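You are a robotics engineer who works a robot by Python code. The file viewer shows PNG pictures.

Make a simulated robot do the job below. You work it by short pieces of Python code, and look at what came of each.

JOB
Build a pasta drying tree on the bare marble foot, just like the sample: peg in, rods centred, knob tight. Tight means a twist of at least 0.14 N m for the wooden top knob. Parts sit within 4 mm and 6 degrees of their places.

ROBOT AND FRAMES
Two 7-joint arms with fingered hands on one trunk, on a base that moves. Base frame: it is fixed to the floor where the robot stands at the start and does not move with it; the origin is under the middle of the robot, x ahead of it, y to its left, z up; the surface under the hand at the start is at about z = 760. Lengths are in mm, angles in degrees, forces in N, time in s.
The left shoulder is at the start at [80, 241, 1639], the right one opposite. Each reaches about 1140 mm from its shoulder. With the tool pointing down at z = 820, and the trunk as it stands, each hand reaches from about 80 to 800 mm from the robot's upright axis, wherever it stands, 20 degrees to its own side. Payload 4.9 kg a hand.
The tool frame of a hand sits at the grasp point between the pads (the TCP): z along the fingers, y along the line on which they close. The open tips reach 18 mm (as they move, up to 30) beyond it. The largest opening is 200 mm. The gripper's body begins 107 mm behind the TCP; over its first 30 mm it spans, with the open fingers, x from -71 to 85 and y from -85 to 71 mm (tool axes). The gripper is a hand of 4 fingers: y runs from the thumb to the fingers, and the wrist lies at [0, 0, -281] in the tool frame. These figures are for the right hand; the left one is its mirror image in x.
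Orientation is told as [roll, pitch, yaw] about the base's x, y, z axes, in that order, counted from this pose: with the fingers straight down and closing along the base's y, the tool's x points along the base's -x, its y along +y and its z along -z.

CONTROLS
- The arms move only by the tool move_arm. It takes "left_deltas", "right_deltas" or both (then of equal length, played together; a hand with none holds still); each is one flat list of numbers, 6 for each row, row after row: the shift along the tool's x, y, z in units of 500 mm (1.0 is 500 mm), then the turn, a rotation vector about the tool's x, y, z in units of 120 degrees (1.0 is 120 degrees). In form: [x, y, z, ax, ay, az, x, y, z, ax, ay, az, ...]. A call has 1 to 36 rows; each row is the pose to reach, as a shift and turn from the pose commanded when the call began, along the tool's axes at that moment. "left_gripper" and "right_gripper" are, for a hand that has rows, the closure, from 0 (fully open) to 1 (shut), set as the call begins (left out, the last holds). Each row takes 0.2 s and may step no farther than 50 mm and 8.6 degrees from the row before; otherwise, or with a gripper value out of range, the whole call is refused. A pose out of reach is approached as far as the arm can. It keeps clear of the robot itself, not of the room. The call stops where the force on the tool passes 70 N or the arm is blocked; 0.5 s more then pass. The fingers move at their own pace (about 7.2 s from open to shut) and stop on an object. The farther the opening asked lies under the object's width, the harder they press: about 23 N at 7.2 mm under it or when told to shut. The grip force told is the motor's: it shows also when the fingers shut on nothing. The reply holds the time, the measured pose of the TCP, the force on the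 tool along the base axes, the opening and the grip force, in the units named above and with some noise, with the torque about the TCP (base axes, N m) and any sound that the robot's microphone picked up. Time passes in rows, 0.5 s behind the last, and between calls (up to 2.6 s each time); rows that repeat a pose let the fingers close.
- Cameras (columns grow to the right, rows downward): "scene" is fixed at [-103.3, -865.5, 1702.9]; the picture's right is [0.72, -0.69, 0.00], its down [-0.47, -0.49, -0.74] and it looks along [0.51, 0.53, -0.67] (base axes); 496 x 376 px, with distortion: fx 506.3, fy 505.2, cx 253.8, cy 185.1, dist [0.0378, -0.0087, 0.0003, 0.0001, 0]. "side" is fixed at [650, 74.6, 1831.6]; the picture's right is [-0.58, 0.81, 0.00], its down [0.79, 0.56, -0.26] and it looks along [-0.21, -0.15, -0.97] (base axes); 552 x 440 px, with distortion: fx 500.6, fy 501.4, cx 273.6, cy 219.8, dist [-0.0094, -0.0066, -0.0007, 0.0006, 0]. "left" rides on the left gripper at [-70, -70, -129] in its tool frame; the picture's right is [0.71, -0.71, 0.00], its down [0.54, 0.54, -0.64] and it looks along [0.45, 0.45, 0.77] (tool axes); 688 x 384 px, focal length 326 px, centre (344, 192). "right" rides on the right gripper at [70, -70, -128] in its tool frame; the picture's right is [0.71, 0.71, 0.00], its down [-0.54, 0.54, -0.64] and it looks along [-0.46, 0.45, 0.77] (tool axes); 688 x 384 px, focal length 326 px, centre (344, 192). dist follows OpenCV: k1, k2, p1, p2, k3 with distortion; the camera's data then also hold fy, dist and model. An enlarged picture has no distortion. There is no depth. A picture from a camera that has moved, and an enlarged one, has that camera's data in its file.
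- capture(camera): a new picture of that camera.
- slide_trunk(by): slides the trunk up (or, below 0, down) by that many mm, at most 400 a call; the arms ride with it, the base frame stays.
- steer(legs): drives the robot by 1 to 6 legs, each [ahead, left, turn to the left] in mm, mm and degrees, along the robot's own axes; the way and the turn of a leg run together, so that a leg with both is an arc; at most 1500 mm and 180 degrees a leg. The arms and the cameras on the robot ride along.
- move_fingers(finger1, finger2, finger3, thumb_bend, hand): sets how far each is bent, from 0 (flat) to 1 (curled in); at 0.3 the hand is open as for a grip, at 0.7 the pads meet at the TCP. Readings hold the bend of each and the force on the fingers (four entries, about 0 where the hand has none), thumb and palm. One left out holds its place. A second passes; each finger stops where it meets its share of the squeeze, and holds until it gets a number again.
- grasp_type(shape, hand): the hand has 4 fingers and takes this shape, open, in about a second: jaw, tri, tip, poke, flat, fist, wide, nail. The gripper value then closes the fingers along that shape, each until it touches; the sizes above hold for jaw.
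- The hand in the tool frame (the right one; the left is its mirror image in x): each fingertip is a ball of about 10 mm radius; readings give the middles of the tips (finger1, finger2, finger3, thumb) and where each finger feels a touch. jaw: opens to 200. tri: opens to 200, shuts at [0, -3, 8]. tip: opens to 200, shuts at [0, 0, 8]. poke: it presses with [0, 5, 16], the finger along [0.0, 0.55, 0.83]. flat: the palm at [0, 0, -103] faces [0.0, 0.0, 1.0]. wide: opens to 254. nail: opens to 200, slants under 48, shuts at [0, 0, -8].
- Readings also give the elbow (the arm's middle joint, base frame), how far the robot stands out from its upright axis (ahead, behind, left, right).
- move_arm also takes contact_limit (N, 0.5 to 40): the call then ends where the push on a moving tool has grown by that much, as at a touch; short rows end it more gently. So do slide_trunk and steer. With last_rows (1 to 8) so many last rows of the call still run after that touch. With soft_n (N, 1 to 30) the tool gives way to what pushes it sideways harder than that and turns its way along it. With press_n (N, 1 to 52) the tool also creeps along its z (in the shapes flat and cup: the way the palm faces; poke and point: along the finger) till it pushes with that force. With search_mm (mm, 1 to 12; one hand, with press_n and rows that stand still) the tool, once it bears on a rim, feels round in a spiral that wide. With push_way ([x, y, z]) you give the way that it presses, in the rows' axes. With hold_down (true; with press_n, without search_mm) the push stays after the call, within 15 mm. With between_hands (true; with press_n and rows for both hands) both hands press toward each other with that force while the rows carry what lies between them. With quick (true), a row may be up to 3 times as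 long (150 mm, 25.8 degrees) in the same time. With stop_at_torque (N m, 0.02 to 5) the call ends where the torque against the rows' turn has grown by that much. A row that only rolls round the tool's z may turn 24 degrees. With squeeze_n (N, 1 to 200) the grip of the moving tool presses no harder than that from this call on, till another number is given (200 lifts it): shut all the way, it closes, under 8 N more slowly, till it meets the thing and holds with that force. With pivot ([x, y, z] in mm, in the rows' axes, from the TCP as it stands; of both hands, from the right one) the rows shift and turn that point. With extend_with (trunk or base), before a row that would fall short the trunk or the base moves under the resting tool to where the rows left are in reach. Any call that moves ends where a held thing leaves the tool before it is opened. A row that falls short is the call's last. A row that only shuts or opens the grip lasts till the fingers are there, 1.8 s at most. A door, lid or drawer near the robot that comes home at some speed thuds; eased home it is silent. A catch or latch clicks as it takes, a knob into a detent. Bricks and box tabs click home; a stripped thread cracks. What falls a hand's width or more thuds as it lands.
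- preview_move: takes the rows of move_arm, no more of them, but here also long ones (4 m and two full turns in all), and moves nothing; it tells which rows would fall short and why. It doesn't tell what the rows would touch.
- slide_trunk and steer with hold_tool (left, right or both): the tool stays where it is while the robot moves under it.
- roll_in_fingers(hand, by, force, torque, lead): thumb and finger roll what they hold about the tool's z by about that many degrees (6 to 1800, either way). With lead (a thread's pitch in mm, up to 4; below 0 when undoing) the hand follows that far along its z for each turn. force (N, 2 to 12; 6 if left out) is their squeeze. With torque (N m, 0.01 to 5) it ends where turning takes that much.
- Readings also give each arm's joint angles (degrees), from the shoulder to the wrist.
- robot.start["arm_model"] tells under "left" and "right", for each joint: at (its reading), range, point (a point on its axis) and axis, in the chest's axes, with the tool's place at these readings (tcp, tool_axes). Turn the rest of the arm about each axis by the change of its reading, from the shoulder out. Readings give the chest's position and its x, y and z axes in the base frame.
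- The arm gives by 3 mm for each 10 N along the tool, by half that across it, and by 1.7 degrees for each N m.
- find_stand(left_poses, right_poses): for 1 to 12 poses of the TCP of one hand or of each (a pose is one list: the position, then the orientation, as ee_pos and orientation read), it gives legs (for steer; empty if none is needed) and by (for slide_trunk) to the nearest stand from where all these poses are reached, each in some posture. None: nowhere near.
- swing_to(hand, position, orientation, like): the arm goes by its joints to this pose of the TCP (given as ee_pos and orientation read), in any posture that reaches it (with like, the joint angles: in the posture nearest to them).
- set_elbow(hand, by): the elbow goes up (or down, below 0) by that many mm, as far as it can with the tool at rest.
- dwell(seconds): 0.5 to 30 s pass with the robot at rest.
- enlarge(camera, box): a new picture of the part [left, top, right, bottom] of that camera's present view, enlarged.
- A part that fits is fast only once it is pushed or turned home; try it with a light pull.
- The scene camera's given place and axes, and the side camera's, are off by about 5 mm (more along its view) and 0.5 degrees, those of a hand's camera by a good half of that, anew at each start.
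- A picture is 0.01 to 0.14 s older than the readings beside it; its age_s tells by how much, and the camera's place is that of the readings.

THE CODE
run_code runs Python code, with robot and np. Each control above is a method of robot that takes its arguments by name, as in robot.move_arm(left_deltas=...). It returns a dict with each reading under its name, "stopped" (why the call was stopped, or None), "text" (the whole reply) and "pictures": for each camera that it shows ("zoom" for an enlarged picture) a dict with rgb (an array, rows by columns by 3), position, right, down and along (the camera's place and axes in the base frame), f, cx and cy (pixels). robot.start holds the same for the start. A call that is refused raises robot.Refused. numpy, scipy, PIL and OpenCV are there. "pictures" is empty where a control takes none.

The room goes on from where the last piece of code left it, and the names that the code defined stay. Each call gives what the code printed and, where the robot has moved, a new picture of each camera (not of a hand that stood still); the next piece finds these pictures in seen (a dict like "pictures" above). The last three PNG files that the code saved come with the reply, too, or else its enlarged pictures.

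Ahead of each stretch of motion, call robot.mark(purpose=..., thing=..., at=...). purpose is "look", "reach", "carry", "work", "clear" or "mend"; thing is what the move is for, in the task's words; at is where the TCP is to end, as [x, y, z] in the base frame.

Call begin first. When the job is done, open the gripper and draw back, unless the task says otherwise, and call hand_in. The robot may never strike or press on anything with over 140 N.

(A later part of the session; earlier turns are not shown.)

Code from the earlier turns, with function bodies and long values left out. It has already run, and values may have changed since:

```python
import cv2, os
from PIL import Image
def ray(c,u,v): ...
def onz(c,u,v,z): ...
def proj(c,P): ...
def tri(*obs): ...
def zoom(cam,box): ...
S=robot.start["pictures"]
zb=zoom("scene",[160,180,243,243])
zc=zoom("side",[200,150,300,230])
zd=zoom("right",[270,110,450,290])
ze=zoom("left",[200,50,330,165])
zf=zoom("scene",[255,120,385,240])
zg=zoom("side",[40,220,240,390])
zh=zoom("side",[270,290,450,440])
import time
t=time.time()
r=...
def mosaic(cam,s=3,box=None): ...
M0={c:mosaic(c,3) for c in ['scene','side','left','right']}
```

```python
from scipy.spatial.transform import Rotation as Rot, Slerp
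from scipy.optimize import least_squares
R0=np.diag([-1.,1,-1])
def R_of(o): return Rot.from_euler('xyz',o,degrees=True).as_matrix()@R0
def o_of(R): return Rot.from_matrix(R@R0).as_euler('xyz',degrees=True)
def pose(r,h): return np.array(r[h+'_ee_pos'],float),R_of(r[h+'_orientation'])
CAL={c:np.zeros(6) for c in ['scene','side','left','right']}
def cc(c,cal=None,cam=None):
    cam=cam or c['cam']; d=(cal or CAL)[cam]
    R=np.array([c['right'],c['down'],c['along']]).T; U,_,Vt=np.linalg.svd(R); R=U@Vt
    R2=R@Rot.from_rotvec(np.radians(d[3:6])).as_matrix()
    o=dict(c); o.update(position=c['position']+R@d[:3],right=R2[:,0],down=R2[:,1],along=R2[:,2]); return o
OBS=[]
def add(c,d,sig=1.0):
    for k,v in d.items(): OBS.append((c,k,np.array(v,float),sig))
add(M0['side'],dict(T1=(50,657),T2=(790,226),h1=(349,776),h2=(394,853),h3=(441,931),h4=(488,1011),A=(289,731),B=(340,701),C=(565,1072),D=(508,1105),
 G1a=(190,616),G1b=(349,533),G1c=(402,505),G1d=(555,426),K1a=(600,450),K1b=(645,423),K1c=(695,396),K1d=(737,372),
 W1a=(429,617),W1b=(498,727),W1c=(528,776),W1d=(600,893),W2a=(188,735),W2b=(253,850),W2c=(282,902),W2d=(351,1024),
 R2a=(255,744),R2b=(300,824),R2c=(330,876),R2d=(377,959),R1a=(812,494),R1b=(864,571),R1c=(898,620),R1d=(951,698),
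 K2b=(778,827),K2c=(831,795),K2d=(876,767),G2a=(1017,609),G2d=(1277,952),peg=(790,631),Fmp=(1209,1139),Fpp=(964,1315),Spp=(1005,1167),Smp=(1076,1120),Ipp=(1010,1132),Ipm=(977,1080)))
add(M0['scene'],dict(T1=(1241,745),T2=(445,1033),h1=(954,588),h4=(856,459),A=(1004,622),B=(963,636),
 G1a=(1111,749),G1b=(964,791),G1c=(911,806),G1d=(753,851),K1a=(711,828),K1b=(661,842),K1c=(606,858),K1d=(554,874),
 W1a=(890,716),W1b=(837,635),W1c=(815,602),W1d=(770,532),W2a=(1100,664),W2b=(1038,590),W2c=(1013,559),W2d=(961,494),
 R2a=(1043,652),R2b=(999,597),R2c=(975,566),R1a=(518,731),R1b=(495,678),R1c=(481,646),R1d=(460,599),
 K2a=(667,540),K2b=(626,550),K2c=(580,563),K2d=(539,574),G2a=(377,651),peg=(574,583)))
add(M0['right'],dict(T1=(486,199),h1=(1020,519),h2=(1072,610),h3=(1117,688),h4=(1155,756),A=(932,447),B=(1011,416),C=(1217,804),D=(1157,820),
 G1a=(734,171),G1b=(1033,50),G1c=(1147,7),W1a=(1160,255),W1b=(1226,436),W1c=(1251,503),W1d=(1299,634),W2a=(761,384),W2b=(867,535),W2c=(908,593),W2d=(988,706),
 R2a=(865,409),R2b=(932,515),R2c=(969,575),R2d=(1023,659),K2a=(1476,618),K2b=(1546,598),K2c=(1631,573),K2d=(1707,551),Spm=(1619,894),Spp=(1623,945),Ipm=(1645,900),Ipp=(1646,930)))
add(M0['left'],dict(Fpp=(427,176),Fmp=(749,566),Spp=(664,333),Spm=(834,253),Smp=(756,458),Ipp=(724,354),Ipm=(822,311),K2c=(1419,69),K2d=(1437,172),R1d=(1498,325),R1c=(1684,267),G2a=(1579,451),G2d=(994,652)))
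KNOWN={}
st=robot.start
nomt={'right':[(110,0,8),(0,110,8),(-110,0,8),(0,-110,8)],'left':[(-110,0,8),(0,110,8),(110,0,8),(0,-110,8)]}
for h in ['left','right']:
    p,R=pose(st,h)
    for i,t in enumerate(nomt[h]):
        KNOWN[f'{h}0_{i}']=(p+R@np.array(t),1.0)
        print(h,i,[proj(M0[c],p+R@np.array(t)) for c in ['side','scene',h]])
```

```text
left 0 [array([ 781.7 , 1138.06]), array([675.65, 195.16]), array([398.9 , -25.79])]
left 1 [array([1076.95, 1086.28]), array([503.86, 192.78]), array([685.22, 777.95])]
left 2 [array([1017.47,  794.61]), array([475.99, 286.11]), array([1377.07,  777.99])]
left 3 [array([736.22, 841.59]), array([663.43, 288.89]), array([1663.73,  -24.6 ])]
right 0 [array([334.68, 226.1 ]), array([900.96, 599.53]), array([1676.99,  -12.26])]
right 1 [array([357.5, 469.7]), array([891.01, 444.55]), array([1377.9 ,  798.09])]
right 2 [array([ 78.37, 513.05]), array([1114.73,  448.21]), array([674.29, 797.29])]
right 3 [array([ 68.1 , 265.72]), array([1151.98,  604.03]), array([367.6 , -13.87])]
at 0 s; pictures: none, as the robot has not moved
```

```python
add(M0['side'],dict(right0_0=(334,233),right0_1=(355,475),right0_2=(76,519),left0_0=(775,1145)),2.0)
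add(M0['scene'],dict(right0_0=(886,598),right0_1=(877,441),right0_3=(1140,601),left0_2=(458,283),left0_3=(647,284),left0_0=(660,190)),2.0)
add(M0['right'],dict(right0_2=(678,782),right0_1=(1408,782)),5.0)
add(M0['left'],dict(left0_1=(668,814),left0_2=(1394,808)),5.0)
PLANES={'rod':[a+b for a in ['G1','G2','K1','K2','W1','W2','R2'] for b in 'abcd'],'post':['h1','h2','h3','h4','A','B','C','D'],'tab':['T1','T2'],'S':['Spp','Spm','Smp','Smm','Ipp','Ipm','Imp','Imm'],'F':['Fpp','Fmp','Fpm','Fmm']}
PTS={}; VIEWD={}
def BA(verbose=True,vs=(0.7,0.08),extra=None):
    names=sorted({o[1] for o in OBS})
    names=[n for n in names if n in KNOWN or sum(o[1]==n for o in OBS)>=2]
    idx={n:i for i,n in enumerate(names)}
    views=[]
    for o in OBS:
        if not any(o[0] is v for v in views): views.append(o[0])
    hv=[v for v in views if v['cam'] in('left','right')]
    X0=np.array([KNOWN[n][0] if n in KNOWN else tri(*[(cc(o[0]),*o[2]) for o in OBS if o[1]==n])[0] for n in names])
    cams=list(CAL)
    vo=[[o for o in OBS if o[0] is v and o[1] in idx] for v in views]
    vo=[(np.array([idx[o[1]] for o in l],int),np.array([o[2] for o in l]).reshape(-1,2),np.array([o[3] for o in l])) for l in vo]
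    def unpack(x):
        return {c:x[6*i:6*i+6] for i,c in enumerate(cams)},x[24:24+6*len(hv)].reshape(-1,6),x[24+6*len(hv):].reshape(-1,3)
    def f(x,show=False):
        cal,vd,X=unpack(x); res=[]
        for v,(ii,uv,sg) in zip(views,vo):
            d=cal[v['cam']].copy()
            for j,h in enumerate(hv):
                if h is v: d=d+vd[j]
            c=cc(v,{v['cam']:d}); q=X[ii]-c['position']; z=q@c['along']
            e=np.c_[c['cx']+c['f']*(q@c['right'])/z,c['cy']+c['f']*(q@c['down'])/z]-uv
            res.append((e/sg[:,None]).ravel())
            if show and len(ii): print(v['cam'],'rms',np.sqrt(((e/sg[:,None])**2).mean()).round(2),[(names[i],ee.round(1).tolist()) for i,ee,s in zip(ii,e,sg) if np.linalg.norm(ee)>2.5*s])
        for c in cams: res.append(cal[c]/(np.array([5,5,8,.5,.5,.5]) if c in('scene','side') else np.array([3,3,4,.3,.3,.3])))
        res.append((vd/np.array([vs[0]]*3+[vs[1]]*3)).ravel())
        for n,(P,s) in KNOWN.items():
            if n in idx: res.append((X[idx[n]]-P)/s)
        for k,l in PLANES.items():
            z=np.array([X[idx[n],2] for n in l if n in idx]); res.append((z-z.mean())/0.4)
        if extra: res.append(np.array(extra({n:X[i] for n,i in idx.items()})))
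        return np.concatenate(res)
    x0=np.r_[np.concatenate([CAL[c] for c in cams]),np.zeros(6*len(hv)),X0.ravel()]
    s=least_squares(f,x0,loss='soft_l1',f_scale=2.0)
    cal,vd,X=unpack(s.x); CAL.update(cal); PTS.update({n:X[i] for n,i in idx.items()})
    if verbose:
        f(s.x,True); sd=np.sqrt(np.diag(np.linalg.inv(s.jac.T@s.jac)))
        for i,c in enumerate(cams): print(c,CAL[c],sd[6*i:6*i+6])
        print(vd)
        for k,l in PLANES.items(): print(k,np.mean([PTS[n][2] for n in l if n in idx]).round(2))
BA()
for n in PTS: print(n,PTS[n])
```

```text
side rms 0.82 [('C', [-3.3, 0.2]), ('G1a', [0.4, -3.9])]
scene rms 0.8 [('R2b', [2.3, 1.6])]
right rms 0.72 [('C', [2.8, 0.4])]
left rms 0.69 []
scene [-1.79  0.4   4.77 -0.05  0.64  0.2 ] [2.41 2.2  2.6  0.11 0.11 0.09]
side [ 0.35  0.21 -4.16  0.25  0.2  -0.14] [2.09 2.56 1.88 0.15 0.12 0.1 ]
left [ 1.38 -4.44  9.37 -0.13  0.09  0.43] [1.33 1.35 1.21 0.18 0.19 0.14]
right [-3.53  4.97  8.57  0.2  -0.05  0.11] [1.18 1.24 1.28 0.13 0.12 0.12]
[[-0.17  0.21  0.18  0.01 -0.    0.01]
 [ 0.07 -0.2   0.19 -0.01  0.01  0.03]]
rod 767.38
post 798.79
tab 757.82
S 835.56
F 789.07
A [ 678.37 -361.02  798.72]
B [ 641.34 -346.76  798.6 ]
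C [749.38 -60.79 798.58]
D [786.81 -76.77 798.84]
Fmp [533.65 314.25 789.05]
Fpp [718.08 242.77 789.1 ]
G1a [ 653.44 -493.01  767.18]
G1b [ 536.42 -438.56  767.29]
G1c [ 496.65 -419.24  767.41]
G1d [ 378.58 -365.81  767.48]
G2a [293.52   6.29 767.48]
G2d [396.68 291.37 767.24]
Ipm [594.99 163.26 835.53]
Ipp [609.64 199.55 835.61]
K1a [ 372.58 -326.56  767.07]
K1b [ 335.42 -311.29  767.32]
K1c [ 295.52 -293.71  767.41]
K1d [ 259.35 -278.72  767.41]
K2a [564.01 -57.88 767.52]
K2b [528.98 -43.56 767.48]
K2c [487.94 -26.51 767.13]
K2d [452.13 -12.46 767.2 ]
R1a [ 315.11 -166.85  790.45]
R1b [ 339.92 -102.09  782.92]
R1c [355.64 -60.95 778.43]
R1d [380.28   2.76 771.9 ]
R2a [ 701.27 -387.16  767.45]
R2b [ 726.24 -322.34  767.48]
R2c [ 742.36 -281.19  767.42]
R2d [ 767.27 -216.43  767.5 ]
Smp [577.28 228.46 835.58]
Spm [604.32 144.15 835.62]
Spp [628.77 207.75 835.43]
T1 [ 740.27 -560.26  757.76]
T2 [ 127.4  -323.81  757.89]
W1a [ 553.51 -345.3   767.58]
W1b [ 589.2  -252.64  767.39]
W1c [ 604.79 -211.82  767.49]
W1d [ 641.09 -118.11  767.54]
W2a [ 724.77 -430.1   767.58]
W2b [ 759.94 -338.06  767.28]
W2c [ 775.7  -296.81  767.32]
W2d [ 811.49 -203.13  767.31]
h1 [ 678.88 -304.91  798.97]
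h2 [ 701.84 -244.92  798.87]
h3 [ 724.28 -184.9   798.84]
h4 [ 747.19 -125.4   798.89]
left0_0 [ 692.47   80.03 1019.43]
left0_1 [ 581.14  189.56 1019.74]
left0_2 [ 471.24   79.18 1020.13]
left0_3 [ 581.93  -30.2  1019.49]
peg [ 422.71 -108.96  840.57]
right0_0 [ 428.34 -433.5  1045.76]
right0_1 [ 538.8  -323.98 1045.72]
right0_2 [ 648.85 -433.84 1045.09]
right0_3 [ 538.92 -544.06 1045.61]
at 0 s; pictures: none, as the robot has not moved
```

```python
AM=robot.start['arm_model']; LAST=dict(robot.start)
def nrm(a): a=np.array(a,float); return a/np.linalg.norm(a)
def rot(ax,deg): return Rot.from_rotvec(nrm(ax)*np.radians(deg)).as_matrix()
Z=np.array([0,0,1.])
def FK(h,q,dz=0,full=False):
    m=AM[h]; T=np.eye(4); pts=[]
    for i in range(7):
        p=np.array(m['point'][i]); pts.append(T[:3,:3]@p+T[:3,3]); R=rot(m['axis'][i],q[i]-m['at'][i]); A=np.eye(4); A[:3,:3]=R; A[:3,3]=p-R@p; T=T@A
    C=np.array(LAST['chest axes']).T; c=np.array(LAST['chest position'])+[0,0,dz]
    p=c+C@(T[:3,:3]@m['tcp']+T[:3,3]); R=C@T[:3,:3]@np.array(m['tool_axes']).T
    return (p,R,[c+C@x for x in pts]) if full else (p,R)
def IK(h,p,R,q0,dz=0):
    lo,hi=np.array(AM[h]['range']).T; q0=np.clip(q0,lo+.01,hi-.01)
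    def f(q):
        pp,RR=FK(h,q,dz); return np.r_[pp-p,300*Rot.from_matrix(RR.T@R).as_rotvec(),0.03*(q-q0),0.5*((q-(lo+hi)/2)/((hi-lo)/2))**6]
    s=least_squares(f,q0,bounds=(lo,hi)); return s.x,np.linalg.norm(s.fun[:6])
def path(p0,R0_,wps,step=40,ang=7.0,n=None,blend=True):
    P=[np.array(p0,float)]+[np.array(w[0],float) for w in wps]; Rs=[R0_]+[w[1] for w in wps]
    L=[max(np.linalg.norm(P[i+1]-P[i])/step,np.degrees(Rot.from_matrix(Rs[i].T@Rs[i+1]).magnitude())/ang,1e-3) for i in range(len(wps))]
    s=np.r_[0,np.cumsum(L)]; sl=Slerp(s,Rot.from_matrix(Rs))
    N=n or int(np.ceil(s[-1]+(2 if s[-1]>2 else 0.5)))
    w=np.ones(N)
    if N>=5: w[0]=w[-1]=0.35; w[1]=w[-2]=0.75
    t=np.cumsum(w)/w.sum()*s[-1]; t[-1]=s[-1]; t=np.clip(t,0,s[-1])
    pp=np.array([np.interp(t,s,np.array(P)[:,k]) for k in range(3)]).T
    if blend and len(wps)>1 and N>4:
        e=np.vstack([P[0],pp]); pp[:-1]=(e[:-2]+2*e[1:-1]+e[2:])/4
    return [(pp[i],sl(t[i]).as_matrix()) for i in range(N)]
def rows(p0,R0_,pl):
    return [float(x) for p,R in pl for x in np.r_[R0_.T@(p-p0)/500,np.degrees(Rot.from_matrix(R0_.T@R).as_rotvec())/120]]
def upd(r):
    LAST.update(r); LOG.append({k:v for k,v in r.items() if k not in('pictures','text')}); return r
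LOG=[]
def show(r,hs=('left','right')):
    print('t',r.get('time_s'),'stopped:',r['stopped'],{k:v for k,v in r.items() if not k.startswith(('left_','right_','chest','stands','robot x','trunk')) and k not in('text','pictures','stopped','time_s')})
    for h in hs:
        print(' ',h,'p',r[h+'_ee_pos'],'o',r[h+'_orientation'],'F',r[h+'_ft_force'],'T',r[h+'_ft_torque'],'w',r[h+'_grip_width'],'gf',r[h+'_gripper_force'],'ff',r[h+'_finger forces'],'q',r[h+'_joint angles'])
def go(left=None,right=None,step=40,ang=7.0,hold=0,quiet=False,**kw):
    W={h:w for h,w in(('left',left),('right',right)) if w is not None}
    N=max(len(path(*pose(LAST,h),w,step,ang)) for h,w in W.items())
    a={}
    for h,w in W.items():
        pl=path(*pose(LAST,h),w,step,ang,n=N); a[h+'_deltas']=rows(*pose(LAST,h),pl+[pl[-1]]*hold)
    r=upd(robot.move_arm(**a,**kw))
    if not quiet: show(r,list(W))
    return r
def sim(h,wps,q=None,start=None,dz=0,pr=True):
    q=np.array(LAST[h+'_joint angles']) if q is None else q; cur=start or pose(LAST,h)
    for w in wps:
        em=0
        for p,R in path(*cur,[w],80,15): q,e=IK(h,p,R,q,dz); em=max(em,e)
        cur=w
        if pr: print('  sim',h,np.round(w[0]),'q',q.round(0),'err',round(em,1),'elbow',FK(h,q,dz,True)[2][3].round(0))
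    return q
def prev(h,wps):
    r=robot.preview_move(**{h+'_deltas':rows(*pose(LAST,h),wps)}); print(r['text']); return r
CAMT={}
for h in('left','right'):
    p,R=pose(robot.start,h); c=S[h]; CAMT[h]=(R.T@(c['position']-p),R.T@np.array([c['right'],c['down'],c['along']]).T); print(h,CAMT[h][0],CAMT[h][1].round(4).tolist())
def vcam(h,p,R,s=3):
    t,Rc=CAMT[h]; RR=R@Rc
    return dict(position=p+R@t,right=RR[:,0],down=RR[:,1],along=RR[:,2],f=326.5*s,cx=344*s,cy=192*s,cam=h)
def lookpose(h,cp,az,el,roll=0):
    a=np.array([np.cos(np.radians(el))*np.cos(np.radians(az)),np.cos(np.radians(el))*np.sin(np.radians(az)),np.sin(np.radians(el))])
    d=nrm(Z-a*a[2]); d=rot(a,roll)@d; RR=np.array([np.cross(d,a),d,a]).T
    t,Rc=CAMT[h]; R=Rot.from_matrix(RR@Rc.T).as_matrix(); return np.array(cp)-R@t,R
sc=cc(M0['scene'])
print('sample foot',onz(sc,526,238,789),onz(sc,686,205,789),'socket',onz(sc,566,195,789),onz(sc,564,157,835))
SOCK=(PTS['Spm']+PTS['Smp'])/2; print(SOCK)
for roll in(-20,0,20):
    p,R=lookpose('left',(370,420,1140),-3,-22,roll); c=vcam('left',p,R)
    print(roll,p,o_of(R),[proj(c,X).round() for X in[SOCK,SOCK+[0,0,80],(865,480,790),(865,480,1180)]])
    sim('left',[(p,R)])
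```

```text
left [ -69.57  -69.47 -131.84] [[0.7065, 0.5427, 0.4543], [-0.7077, 0.5423, 0.4528], [-0.0006, -0.6414, 0.7673]]
right [  71.02  -69.28 -126.1 ] [[0.7078, -0.5401, -0.4553], [0.7064, 0.5417, 0.4555], [0.0008, -0.6441, 0.7649]]
sample foot [779.69 424.07 789.  ] [963.16 352.63 789.  ] socket [875.28 469.73 789.  ] [880.82 474.39 835.  ]
[590.8 186.3 835.6]
-20 [ 518.68  408.99 1070.56] [  31.94    4.51 -124.55] [array([ 611., -194.]), array([486., -43.]), array([1247.,  404.]), array([1043., 1103.])]
  sim left [ 519.  409. 1071.] q [ -4.  -9.  38. 119.  33. -93. -61.] err 0.0 elbow [  47.  269. 1192.]
0 [ 518.63  412.11 1070.02] [  20.69   19.45 -134.47] [array([373.,  -3.]), array([307., 181.]), array([1175.,  341.]), array([1223., 1068.])]
  sim left [ 519.  412. 1070.] q [ -6. -13.  31. 124.  18. -87. -68.] err 0.0 elbow [  20.  269. 1194.]
20 [ 518.98  415.23 1070.5 ] [   5.3    31.78 -148.76] [array([215., 257.]), array([216., 453.]), array([1086.,  306.]), array([1380.,  973.])]
  sim left [ 519.  415. 1071.] q [ -9. -17.  25. 126.   2. -79. -73.] err 0.0 elbow [ -11.  273. 1200.]
at 0 s; pictures: none, as the robot has not moved
```

```python
def az(v): return np.degrees(np.arctan2(v[1],v[0]))
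def hv(a): return np.array([np.cos(np.radians(a)),np.sin(np.radians(a)),0])
lc=cc(M0['left'])
I=[onz(lc,*p,835.56) for p in [(724,354),(822,311),(859,372),(765,411)]]; O=[onz(lc,*p,835.56) for p in [(664,333),(834,253),(916,390),(756,458)]]
print(np.array(I),np.mean(I,0),np.mean(O,0)); print([ (np.linalg.norm(X[i]-X[i-1]).round(1),az(X[i]-X[i-1]).round(1)) for X in(I,O) for i in range(4)])
F=[onz(lc,*p,789.07) for p in[(427,176),(749,566),(1139,416)]]; print(az(F[0]-F[1]),az(F[1]-F[2]),np.linalg.norm(F[0]-F[1]),np.linalg.norm(F[1]-F[2]))
V=hv(68.9);U=hv(-21.1)
pv=hv(69.2); ptop=(PTS['A']+PTS['B'])/2
pg=ptop+205*pv; pg[2]=793
for yaw in(24.2,-65.8,114.2):
  Rg=R_of([0,0,yaw]); Rw=np.array([-Z,-V,np.cross(-Z,-V)]).T@np.array([pv,Z,np.cross(pv,Z)]); Rf=Rw@Rg
  for dz in(-80,):
    print('yaw',yaw,'dz',dz,o_of(Rf))
    q=sim('right',[(pg,Rg)],dz=dz)
    pf=SOCK+[0,0,165]; pu=pg+[-40,0,150]
    for sgn in(1,-1):
        ax=nrm(V-Z)
        sim('right',[(pu+(pf-pu)*k/3,rot(ax,sgn*60*k)@Rg) for k in(1,2,3)],q=q,start=(pg,Rg),dz=dz); print()
```

```text
[[609.85 200.34 835.56]
 [595.15 163.3  835.56]
 [571.8  172.72 835.56]
 [586.37 209.35 835.56]] [590.79 186.43 835.56] [590.82 186.27 835.56]
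[(np.float64(25.1), np.float64(-21.0)), (np.float64(39.8), np.float64(-111.6)), (np.float64(25.2), np.float64(158.0)), (np.float64(39.4), np.float64(68.3)), (np.float64(56.0), np.float64(-21.7)), (np.float64(68.3), np.float64(-110.9)), (np.float64(55.6), np.float64(159.2)), (np.float64(69.1), np.float64(69.4))]
-21.09780615941753 69.1064271866307 197.87284944619233 197.29562440070964
yaw 24.2 dz -80 [-90.   45.  158.9]
  sim right [ 733. -162.  793.] q [ -34.   41.   67.   49.  -39.  -72. -127.] err 0.1 elbow [ 353. -103. 1230.]
  sim right [659. -46. 962.] q [ -33.   57.   85.   50.  -45. -111.  -90.] err 0.0 elbow [ 418.  -72. 1316.]
  sim right [625.  70. 981.] q [ -32.   62.  122.   52.  -40. -112.  -52.] err 0.0 elbow [ 424.  -68. 1328.]
  sim right [ 591.  186. 1001.] q [ -55.   67.  147.   80.    0. -107.  -15.] err 0.0 elbow [ 328.   72. 1353.]

  sim right [659. -46. 962.] q [ -82.   -3.   54.  106.  -17.  -68. -128.] err 0.0 elbow [ 113. -246. 1111.]
  sim right [625.  70. 981.] q [ -85.  -18.   40.  100.  -45.  -19. -127.] err 0.0 elbow [  98. -351. 1124.]
  sim right [ 591.  186. 1001.] q [ -76.    0.   54.   80.  -81.   48. -149.] err 0.0 elbow [ 119. -224. 1111.]

yaw -65.8 dz -80 [-90.  -45.  158.9]
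  sim right [ 733. -162.  793.] q [-36.  47.  84.  49. -53. -67. -42.] err 0.1 elbow [ 371.  -77. 1258.]
  sim right [659. -46. 962.] q [ -33.   63.  100.   50.  -60. -105.   -4.] err 0.0 elbow [ 436.  -63. 1350.]
  sim right [625.  70. 981.] q [ -29.   66.  131.   52.  -52. -109.   34.] err 0.0 elbow [ 443.  -78. 1350.]
  sim right [ 591.  186. 1001.] q [ -55.   67.  147.   80.    0. -107.   75.] err 0.0 elbow [ 328.   72. 1353.]

  sim right [659. -46. 962.] q [-106.   31.  107.  106.  -23.  -55.  -78.] err 0.0 elbow [  59.  -19. 1169.]
  sim right [625.  70. 981.] q [-107.   37.  121.  102.   36.  -47. -172.] err 56.1 elbow [  39.   14. 1191.]
  sim right [ 591.  186. 1001.] q [-98.   0.  77.  80. -82.  48. -58.] err 87.0 elbow [ 118. -223. 1111.]

yaw 114.2 dz -80 [ 90.   45.  -21.1]
  sim right [ 733. -162.  793.] q [  23.   48.  -85.   49.   53.  -67. -172.] err 0.1 elbow [ 402. -331. 1259.]
  sim right [659. -46. 962.] q [  20.   50.  -69.   50.   85.  -94. -136.] err 0.0 elbow [ 424. -326. 1283.]
  sim right [625.  70. 981.] q [ 22.  34. -57.  52. 106. -83. -99.] err 0.0 elbow [ 341. -309. 1199.]
  sim right [ 591.  186. 1001.] q [ 31.   0. -53.  80.  99. -48. -59.] err 0.0 elbow [ 119. -226. 1111.]

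  sim right [659. -46. 962.] q [  37.   58. -120.  106.    7.  -74. -154.] err 0.0 elbow [ 394. -435. 1304.]
  sim right [625.  70. 981.] q [  24.   62. -141.  100.  -43.  -69. -152.] err 0.0 elbow [ 437. -375. 1322.]
  sim right [ 591.  186. 1001.] q [  14.   65. -144.   80.  -88.  -57. -153.] err 0.0 elbow [ 467. -310. 1342.]
at 0 s; pictures: none, as the robot has not moved
```

```python
def IK(h,p,R,q0,dz=0,w3=0.02):
    lo,hi=np.array(AM[h]['range']).T; q0=np.clip(q0,lo+.01,hi-.01)
    def f(q):
        pp,RR=FK(h,q,dz); return np.r_[pp-p,300*Rot.from_matrix(RR.T@R).as_rotvec(),0.05*(q-q0)*np.array([2,2,2,1,1,1,.5]),0.3*((q-(lo+hi)/2)/((hi-lo)/2))**10,w3*q[2]]
    s=least_squares(f,q0,bounds=(lo,hi)); return s.x,np.linalg.norm(s.fun[:6])
pL,RL=lookpose('left',(400,400,1150),6,-21,0)
sim('left',[(pL,RL)]); prev('left',[(pL,RL)])
robot.mark(purpose='look',thing='sample pasta drying tree',at=pL.round().tolist())
r=go(left=[(pL,RL)])
print(pL,o_of(RL)); p,R=pose(r,'left'); print(list(r['pictures']))
c=robot.capture(camera='left')['pictures']['left']; print(R.T@(c['position']-p)); show(r,['right'])
M1={c:mosaic(c,3) for c in ['left']}
def save(m,name='a.jpg',box=None,s=1):
    im=m['rgb'] if isinstance(m,dict) else m
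    if box: im=im[box[1]:box[3],box[0]:box[2]]
    if s!=1: im=cv2.resize(im,None,fx=s,fy=s,interpolation=cv2.INTER_CUBIC if s>1 else cv2.INTER_AREA)
    Image.fromarray(im).save(name,**({'quality':93} if name.endswith('jpg') else {}))
save(M1['left'],'a.png')
```

```text
sim left [ 549.  416. 1083.] q [  3.  -9.  20. 123.  11. -87. -59.] err 0.0 elbow [  51.  254. 1191.]
every row is in reach
left fingertips at the last pose, as now bent (base frame): [[493.0, 333.0, 1038.0], [628.0, 347.0, 1114.0], [612.0, 502.0, 1114.0], [477.0, 487.0, 1038.0]]
t 5.3 stopped: None {"left joints allow a turn about the tool's z of": [180.0, -230.0]}
  left p [548.3, 415.6, 1083.2] o [21.5, 20.0, -125.3] F [-0.9, 0.5, 0.1] T [0.02, -0.02, -0.01] w 199.9 gf 0.1 ff [0.0, 0.0, 0.0, 0.0, 0.0, 0.0] q [1.1, -9.1, 22.2, 123.6, 11.4, -86.9, -59.1]
[ 549.22  415.59 1082.63] [  21.49   20.11 -125.2 ]
[]
[ -68.34  -67.87 -129.76]
t 5.3 stopped: None {"left joints allow a turn about the tool's z of": [180.0, -230.0]}
  right p [537.0, -432.5, 1053.0] o [0.1, 0.1, 0.0] F [0.3, 0.0, 0.1] T [0.01, 0.01, -0.01] w 200.1 gf 0.1 ff [0.0, 0.0, 0.0, 0.0, 0.0, 0.0] q [18.4, 7.7, 4.8, 106.8, -0.6, -114.6, -113.5]
at 5 s; pictures: scene, left, side
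```

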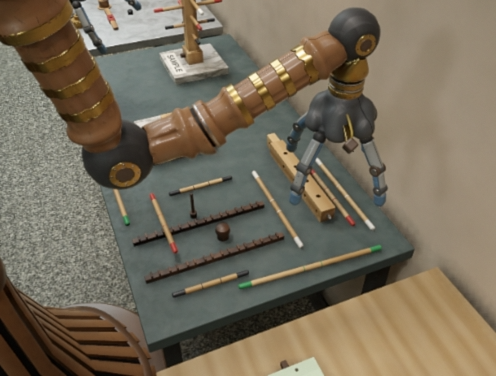

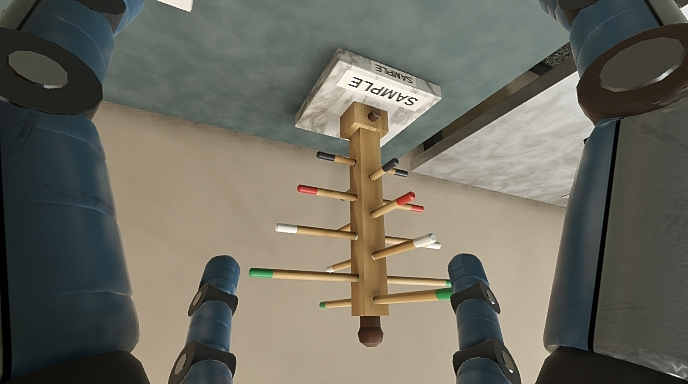

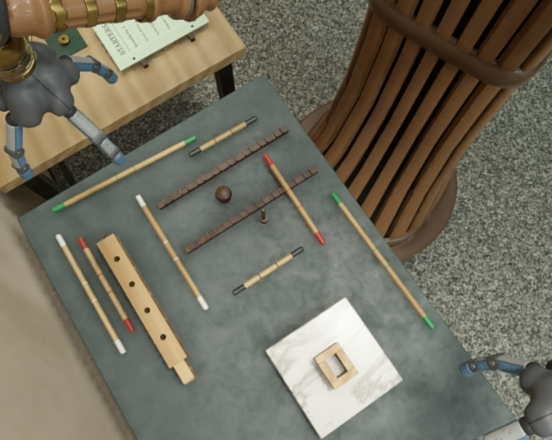

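```python
c=robot.capture(camera='right')['pictures']['right']; print(c['position'],np.round([c['right'],c['down'],c['along']],4).tolist()); print(S['right']['position'],np.round([S['right'][k] for k in('right','down','along')],4).tolist())
print(r['text'])
M1['side']=mosaic('side',3,[220,230,450,440]); M1['scene']=mosaic('scene',4,[130,0,260,100])
save(M1['left'],'m1l.jpg'); save(M1['side'],'a.png'); save(M1['scene'],'b.png',s=2)
```

```text
[ 469.7 -502.  1180.7] [[-0.7082, 0.706, 0.0025], [0.5429, 0.5422, 0.6413], [0.4515, 0.4555, -0.7673]]
[ 468.  -503.3 1179.9] [[-0.7078, 0.7064, 0.0017], [0.5412, 0.5406, 0.6441], [0.454, 0.4568, -0.7649]]
time_s: 5.3
left_ee_pos: [548.3, 415.6, 1083.2]
left_orientation: [21.5, 20.0, -125.3]
left_ft_force: [-0.9, 0.5, 0.1]
left_ft_torque: [0.02, -0.02, -0.01]
left_grip_width: 199.9
left_gripper_force: 0.1
left_shape: jaw
left_bend: [0.3, 0.3, 0.3, 0.3]
left_finger forces: [0.0, 0.0, 0.0, 0.0, 0.0, 0.0]
left_fingertips: [[-109.9, 0.1, 8.1], [0.3, 110.1, 8.7], [109.7, -0.4, 8.3], [-0.5, -109.8, 8.5]]
left_joint angles: [1.1, -9.1, 22.2, 123.6, 11.4, -86.9, -59.1]
left_elbow: [44.9, 255.2, 1191.2]
right_ee_pos: [537.0, -432.5, 1053.0]
right_orientation: [0.1, 0.1, 0.0]
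right_ft_force: [0.3, 0.0, 0.1]
right_ft_torque: [0.01, 0.01, -0.01]
right_grip_width: 200.1
right_gripper_force: 0.1
right_shape: jaw
right_bend: [0.3, 0.3, 0.3, 0.3]
right_finger forces: [0.0, 0.0, 0.0, 0.0, 0.0, 0.0]
right_fingertips: [[109.1, -0.1, 7.5], [-0.5, 109.1, 7.5], [-109.1, 0.4, 8.1], [0.3, -109.6, 7.5]]
right_joint angles: [18.4, 7.7, 4.8, 106.8, -0.6, -114.6, -113.5]
right_elbow: [174.4, -276.4, 1200.9]
left joints allow a turn about the tool's z of: [180.0, -230.0]
trunk travel left (down, up): [-657.0, 183.0]
robot x, y, heading: [-1.3, 0.2, 0.0]
stands out: [658.0, 300.0, 515.0, 553.0]
chest position: [4.2, 0.1, 1638.7]
chest axes: [[1.0, 0.0, -0.0026], [0.0, 1.0, 0.0001], [0.0026, -0.0001, 1.0]]
at 5 s; pictures: a.png, b.png
```

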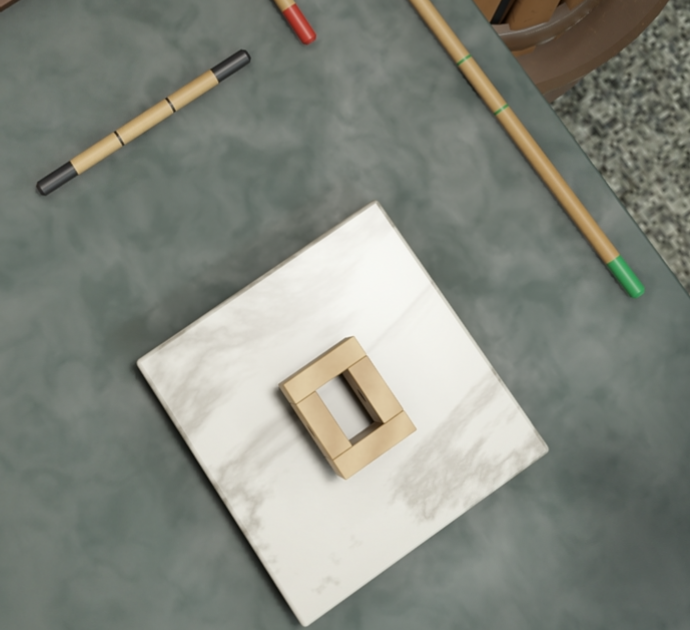

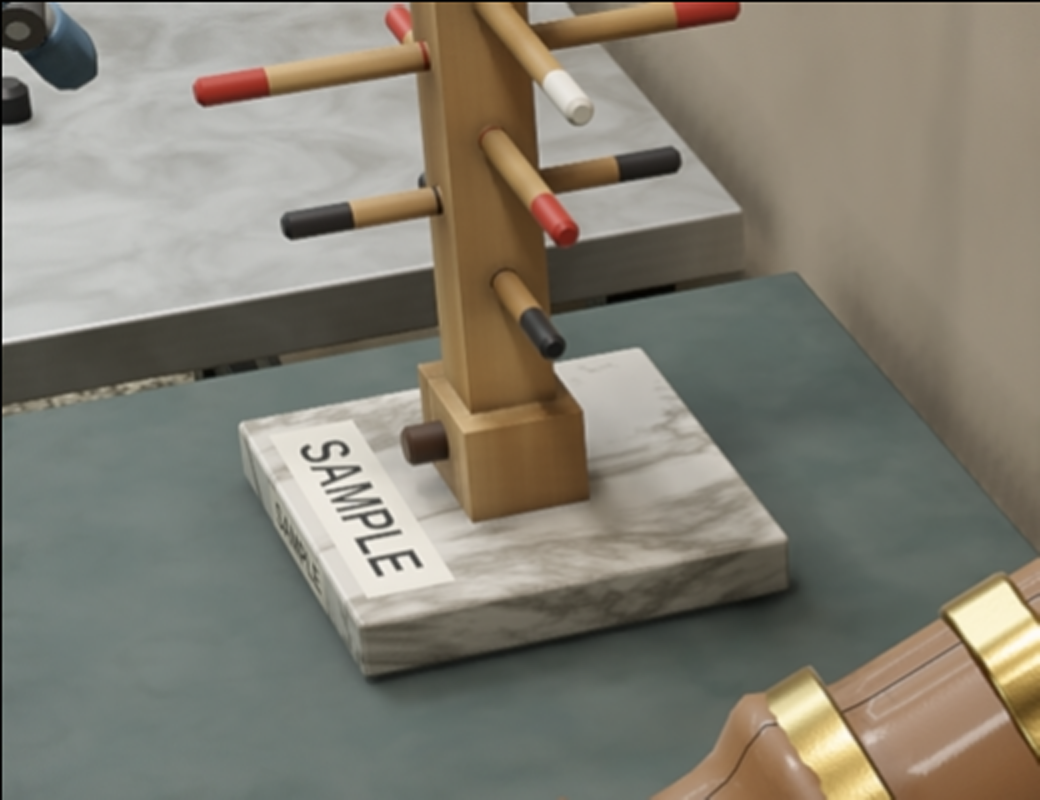

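View /workdir/runs/start0/m1l.jpg

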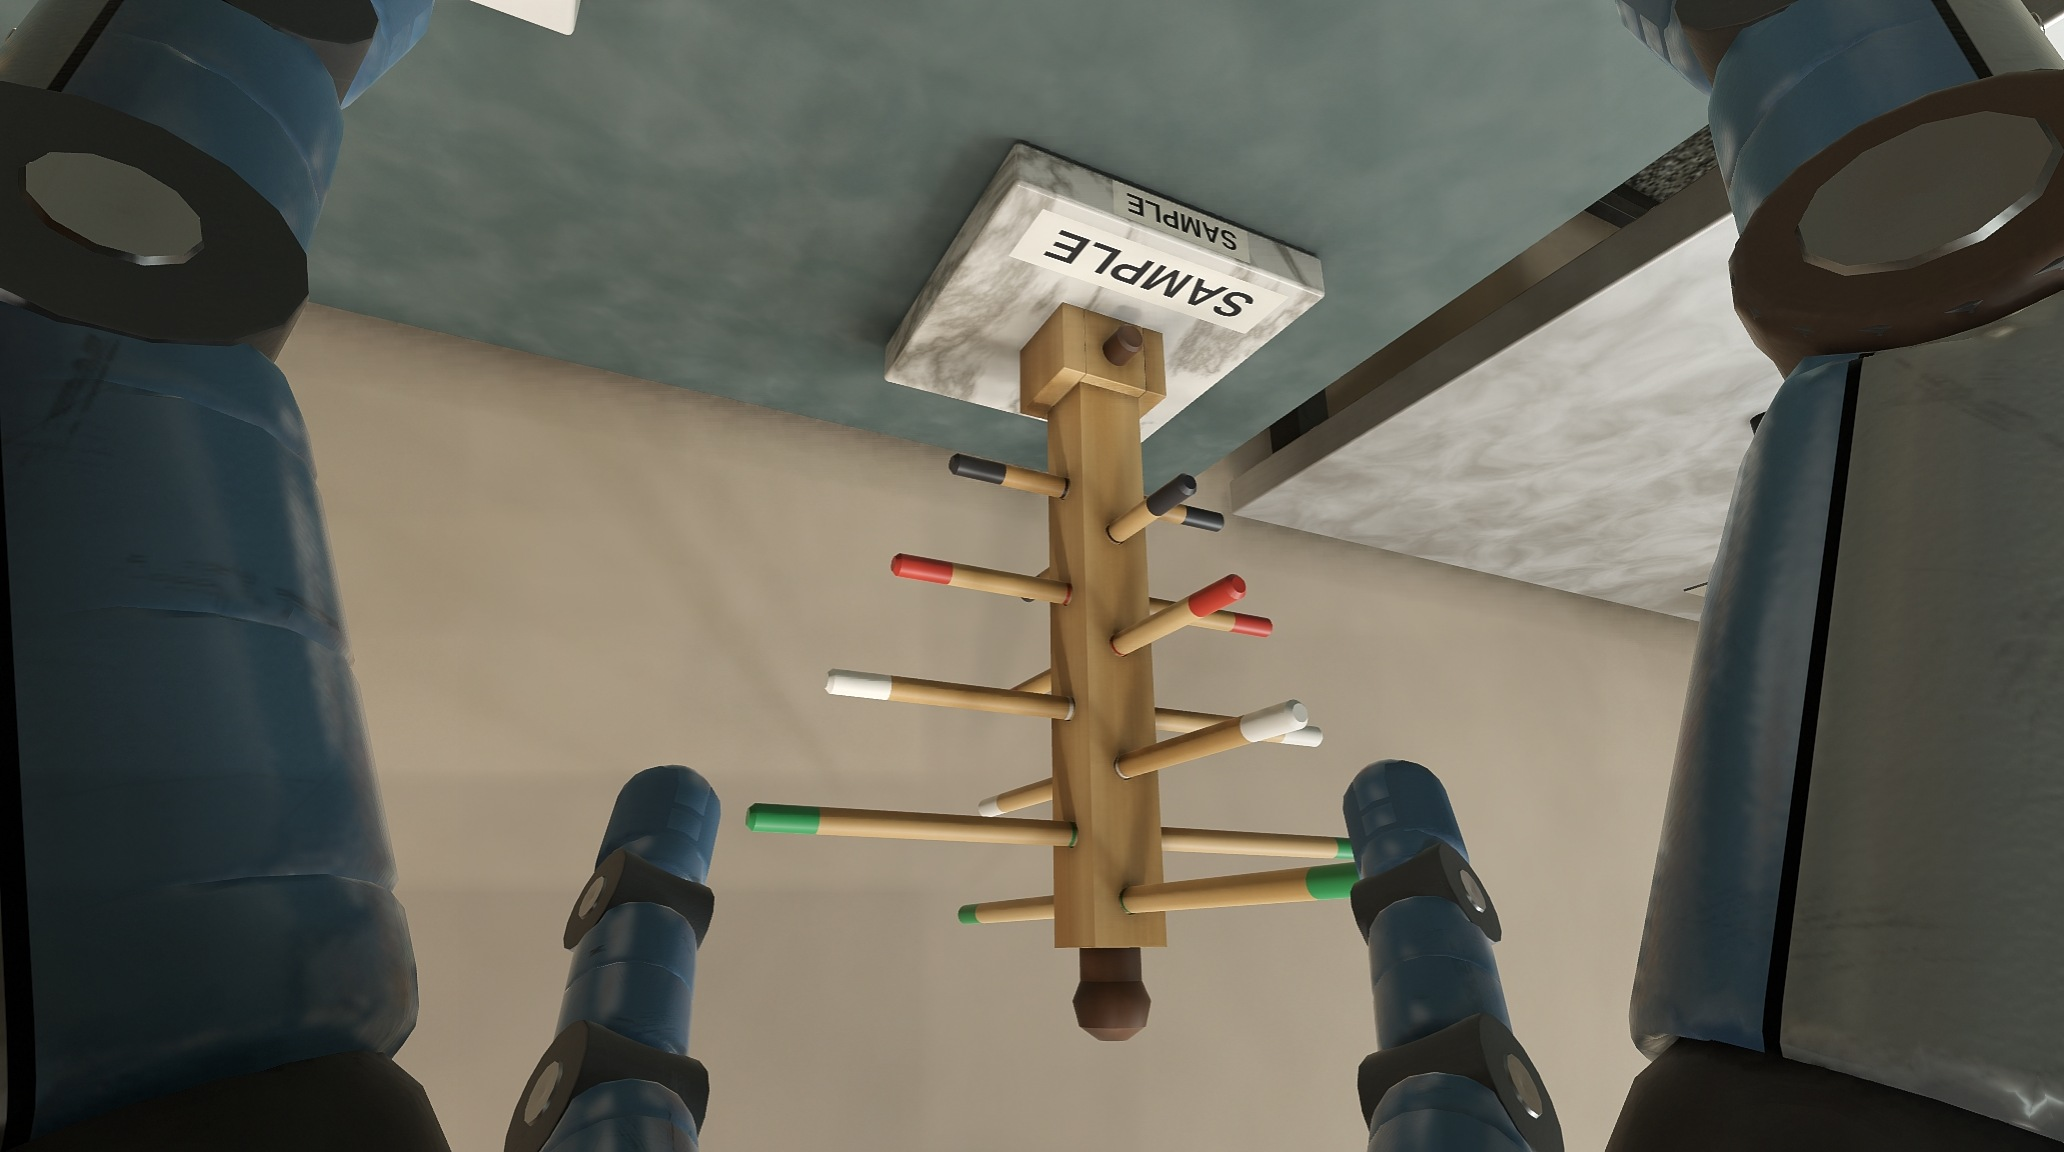

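```python
s40,c40=np.sin(np.radians(40)),np.cos(np.radians(40)); k=np.sqrt(.5)
CAMT['left']=(np.array([-69.8,-69.8,-129.]),np.array([[k,-k,0],[k*c40,k*c40,-s40],[k*s40,k*s40,c40]]).T)
CAMT['right']=(np.array([69.8,-69.8,-128.]),np.array([[k,k,0],[-k*c40,k*c40,-s40],[-k*s40,k*s40,c40]]).T)
def campos_tcp(h,c,R): return c['position']-R@CAMT[h][0]
Rs=R_of([.1,.1,0])
cr=robot.capture(camera='right')['pictures']['right']
pr0=np.mean([robot.start['right_ee_pos'],LAST['right_ee_pos'],campos_tcp('right',S['right'],Rs),campos_tcp('right',cr,Rs)],0)
R1=pose(LAST,'left')[1]
pl0=np.mean([robot.start['left_ee_pos'],campos_tcp('left',S['left'],Rs)],0)
pl1=np.mean([LAST['left_ee_pos'],campos_tcp('left',M1['left'],R1)],0)
print(pr0,pl0,pl1,pL+pl0-robot.start['left_ee_pos'])
def setview(m,p,R):
    v=vcam(m['cam'],p,R); m.update({k:v[k] for k in('position','right','down','along')}); m['tcp']=(p.copy(),R.copy()); return m
setview(M0['right'],pr0,Rs);setview(M0['left'],pl0,Rs);setview(M1['left'],pl1,R1)
for h,p in(('left',pl0),('right',pr0)):
    for i,t in enumerate(robot.start[h+'_fingertips']): KNOWN[f'{h}0_{i}']=(p+Rs@np.array(t),1.0)
EST={'left':[pl1,R1,0.5],'right':[pr0,Rs,0.25]}
def fuse(r,h,pred=None,var=None,pr=False):
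    p,R=pose(r,h); c=robot.capture(camera=h)['pictures'][h]; z=0.6*p+0.4*campos_tcp(h,c,R)
    if pred is None: pred=EST[h][0]; var=EST[h][2]+0.01 if var is None else var
    if np.linalg.norm(z-pred)>3.2: var=100
    K=var/(var+0.45); EST[h]=[pred+K*(z-pred),R,(1-K)*var]
    if pr: print('   ',h,'est',EST[h][0],'ee-pred',p-pred,'cam-pred',campos_tcp(h,c,R)-pred)
def cur(h): return EST[h][0].copy(),EST[h][1].copy()
def go(left=None,right=None,step=40,ang=7.0,hold=0,quiet=False,raw=False,**kw):
    W={h:w for h,w in(('left',left),('right',right)) if w is not None}
    N=None if raw else max(len(path(*cur(h),w,step,ang)) for h,w in W.items())
    a={}
    for h,w in W.items():
        pl=list(w) if raw else path(*cur(h),w,step,ang,n=N); a[h+'_deltas']=rows(*cur(h),pl+[pl[-1]]*hold)
    r=upd(robot.move_arm(**a,**kw))
    for h in('left','right'):
        if h in W:
            d=np.linalg.norm(W[h][-1][0]-EST[h][0])
            fuse(r,h,np.array(W[h][-1][0],float),100 if (r['stopped'] or 'press_n' in kw or 'soft_n' in kw) else EST[h][2]+(0.15+0.002*d)**2,pr=not quiet)
        else: fuse(r,h)
    if not quiet: show(r,list(W))
    return r
def other(r,hs=('left','right'),dz=0,var=None):
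    upd(r)
    for h in('left','right'): fuse(r,h,EST[h][0]+[0,0,dz],EST[h][2]+(0.2 if dz else 0.01) if var is None else var,pr=h in hs)
    show(r,hs); return r
def view(cam,s=3,box=None):
    m=mosaic(cam,s,box)
    if cam in EST: setview(m,*cur(cam))
    return m
Rg=R_of([0,0,24.2]); pg=ptop+205*pv; pg[2]=793
ph=pg+[0,0,135]
prev('right',[(ph,Rg)])
robot.mark(purpose='reach',thing='wooden post',at=pg.round().tolist())
r=go(right=[(ph,Rg)],step=25,right_gripper=0.54)
print(r['right_fingertips'],r['right_bend'],r['trunk travel left (down, up)'])
```

```text
[ 538.16 -432.89 1052.85] [ 581.69   79.76 1028.72] [ 549.18  415.52 1084.11] [ 549.11  415.75 1084.05]
every row is in reach
right fingertips at the last pose, as now bent (base frame): [[633.0, -207.0, 921.0], [688.0, -63.0, 921.0], [832.0, -118.0, 921.0], [778.0, -263.0, 921.0]]
    right est [ 732.19 -162.72  928.53] ee-pred [-0.65 -0.55  0.6 ] cam-pred [-0.71 -0.89  1.01]
t 9.8 stopped: None {"right joints allow a turn about the tool's z of": [300.0, -70.0]}
  right p [732.0, -162.8, 928.6] o [-0.2, 0.2, 24.0] F [-0.2, -0.6, -0.1] T [0.0, 0.0, -0.02] w 91.0 gf 0.0 ff [0.0, 0.0, 0.0, 0.0, 0.1, 0.0] q [-1.8, 27.5, -8.8, 61.7, 3.9, -88.9, -104.6]
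[[55.7, -0.4, 7.6], [0.5, 55.2, 8.7], [-54.8, -0.3, 7.2], [-0.1, -55.7, 8.3]] [0.52, 0.52, 0.52, 0.52] [-657.0, 183.0]
at 10 s; pictures: scene, right, side
```

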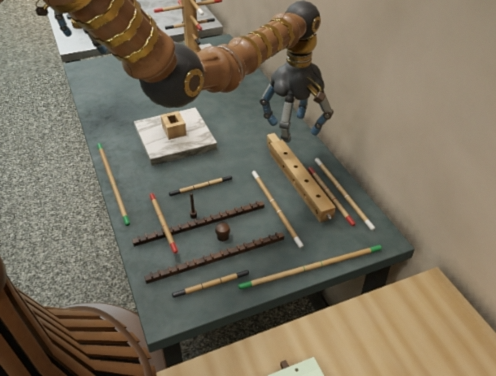

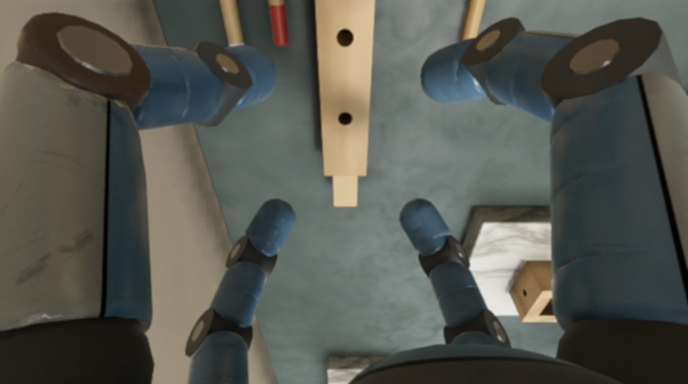

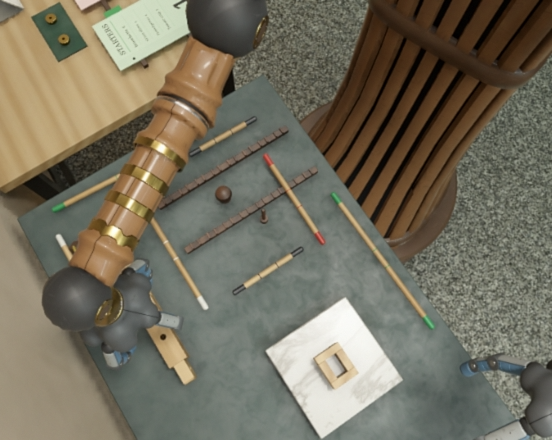

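```python
M2={'right':view('right'),'scene':view('scene',5,[125,60,345,175]),'side':view('side',5,[90,250,210,395])}
save(M2['right'],'m.jpg'); save(M2['scene'],'a.png'); save(M2['side'],'b.png')
p,R=cur('right')
for i,t in enumerate(LAST['right_fingertips']):
    KNOWN[f'right2_{i}']=(p+R@np.array(t),1.0); print(i,[proj(cc(M2[c]),p+R@np.array(t)) for c in M2])
p,R=cur('left')
for i,t in enumerate(LAST['left_fingertips']):
    KNOWN[f'left1_{i}']=(p+R@np.array(t),1.0); print(i,[proj(cc(M1[c]),p+R@np.array(t)) for c in M1])
```

```text
0 [array([1345.31,  234.35]), array([811.71, 388.28]), array([277.51, 174.05])]
1 [array([1261.01,  644.86]), array([746.  , 308.17]), array([387.17, 356.07])]
2 [array([843.61, 650.66]), array([878.17, 273.1 ]), array([194.41, 479.54])]
3 [array([770.05, 236.29]), array([947.78, 353.26]), array([ 88.56, 294.77])]
0 [array([322.99, -28.16]), array([744.9 , 424.77]), array([-105.76,  196.54])]
1 [array([667.2 , 814.69]), array([684.14, 711.64]), array([31.72, 26.24])]
2 [array([1392.85,  808.29]), array([1017.7 ,  907.36]), array([-109.25,  -30.19])]
3 [array([1709.93,  -41.61]), array([1031.52,  586.51]), array([-241.06,  130.98])]
at 10 s; pictures: a.png, b.png
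```

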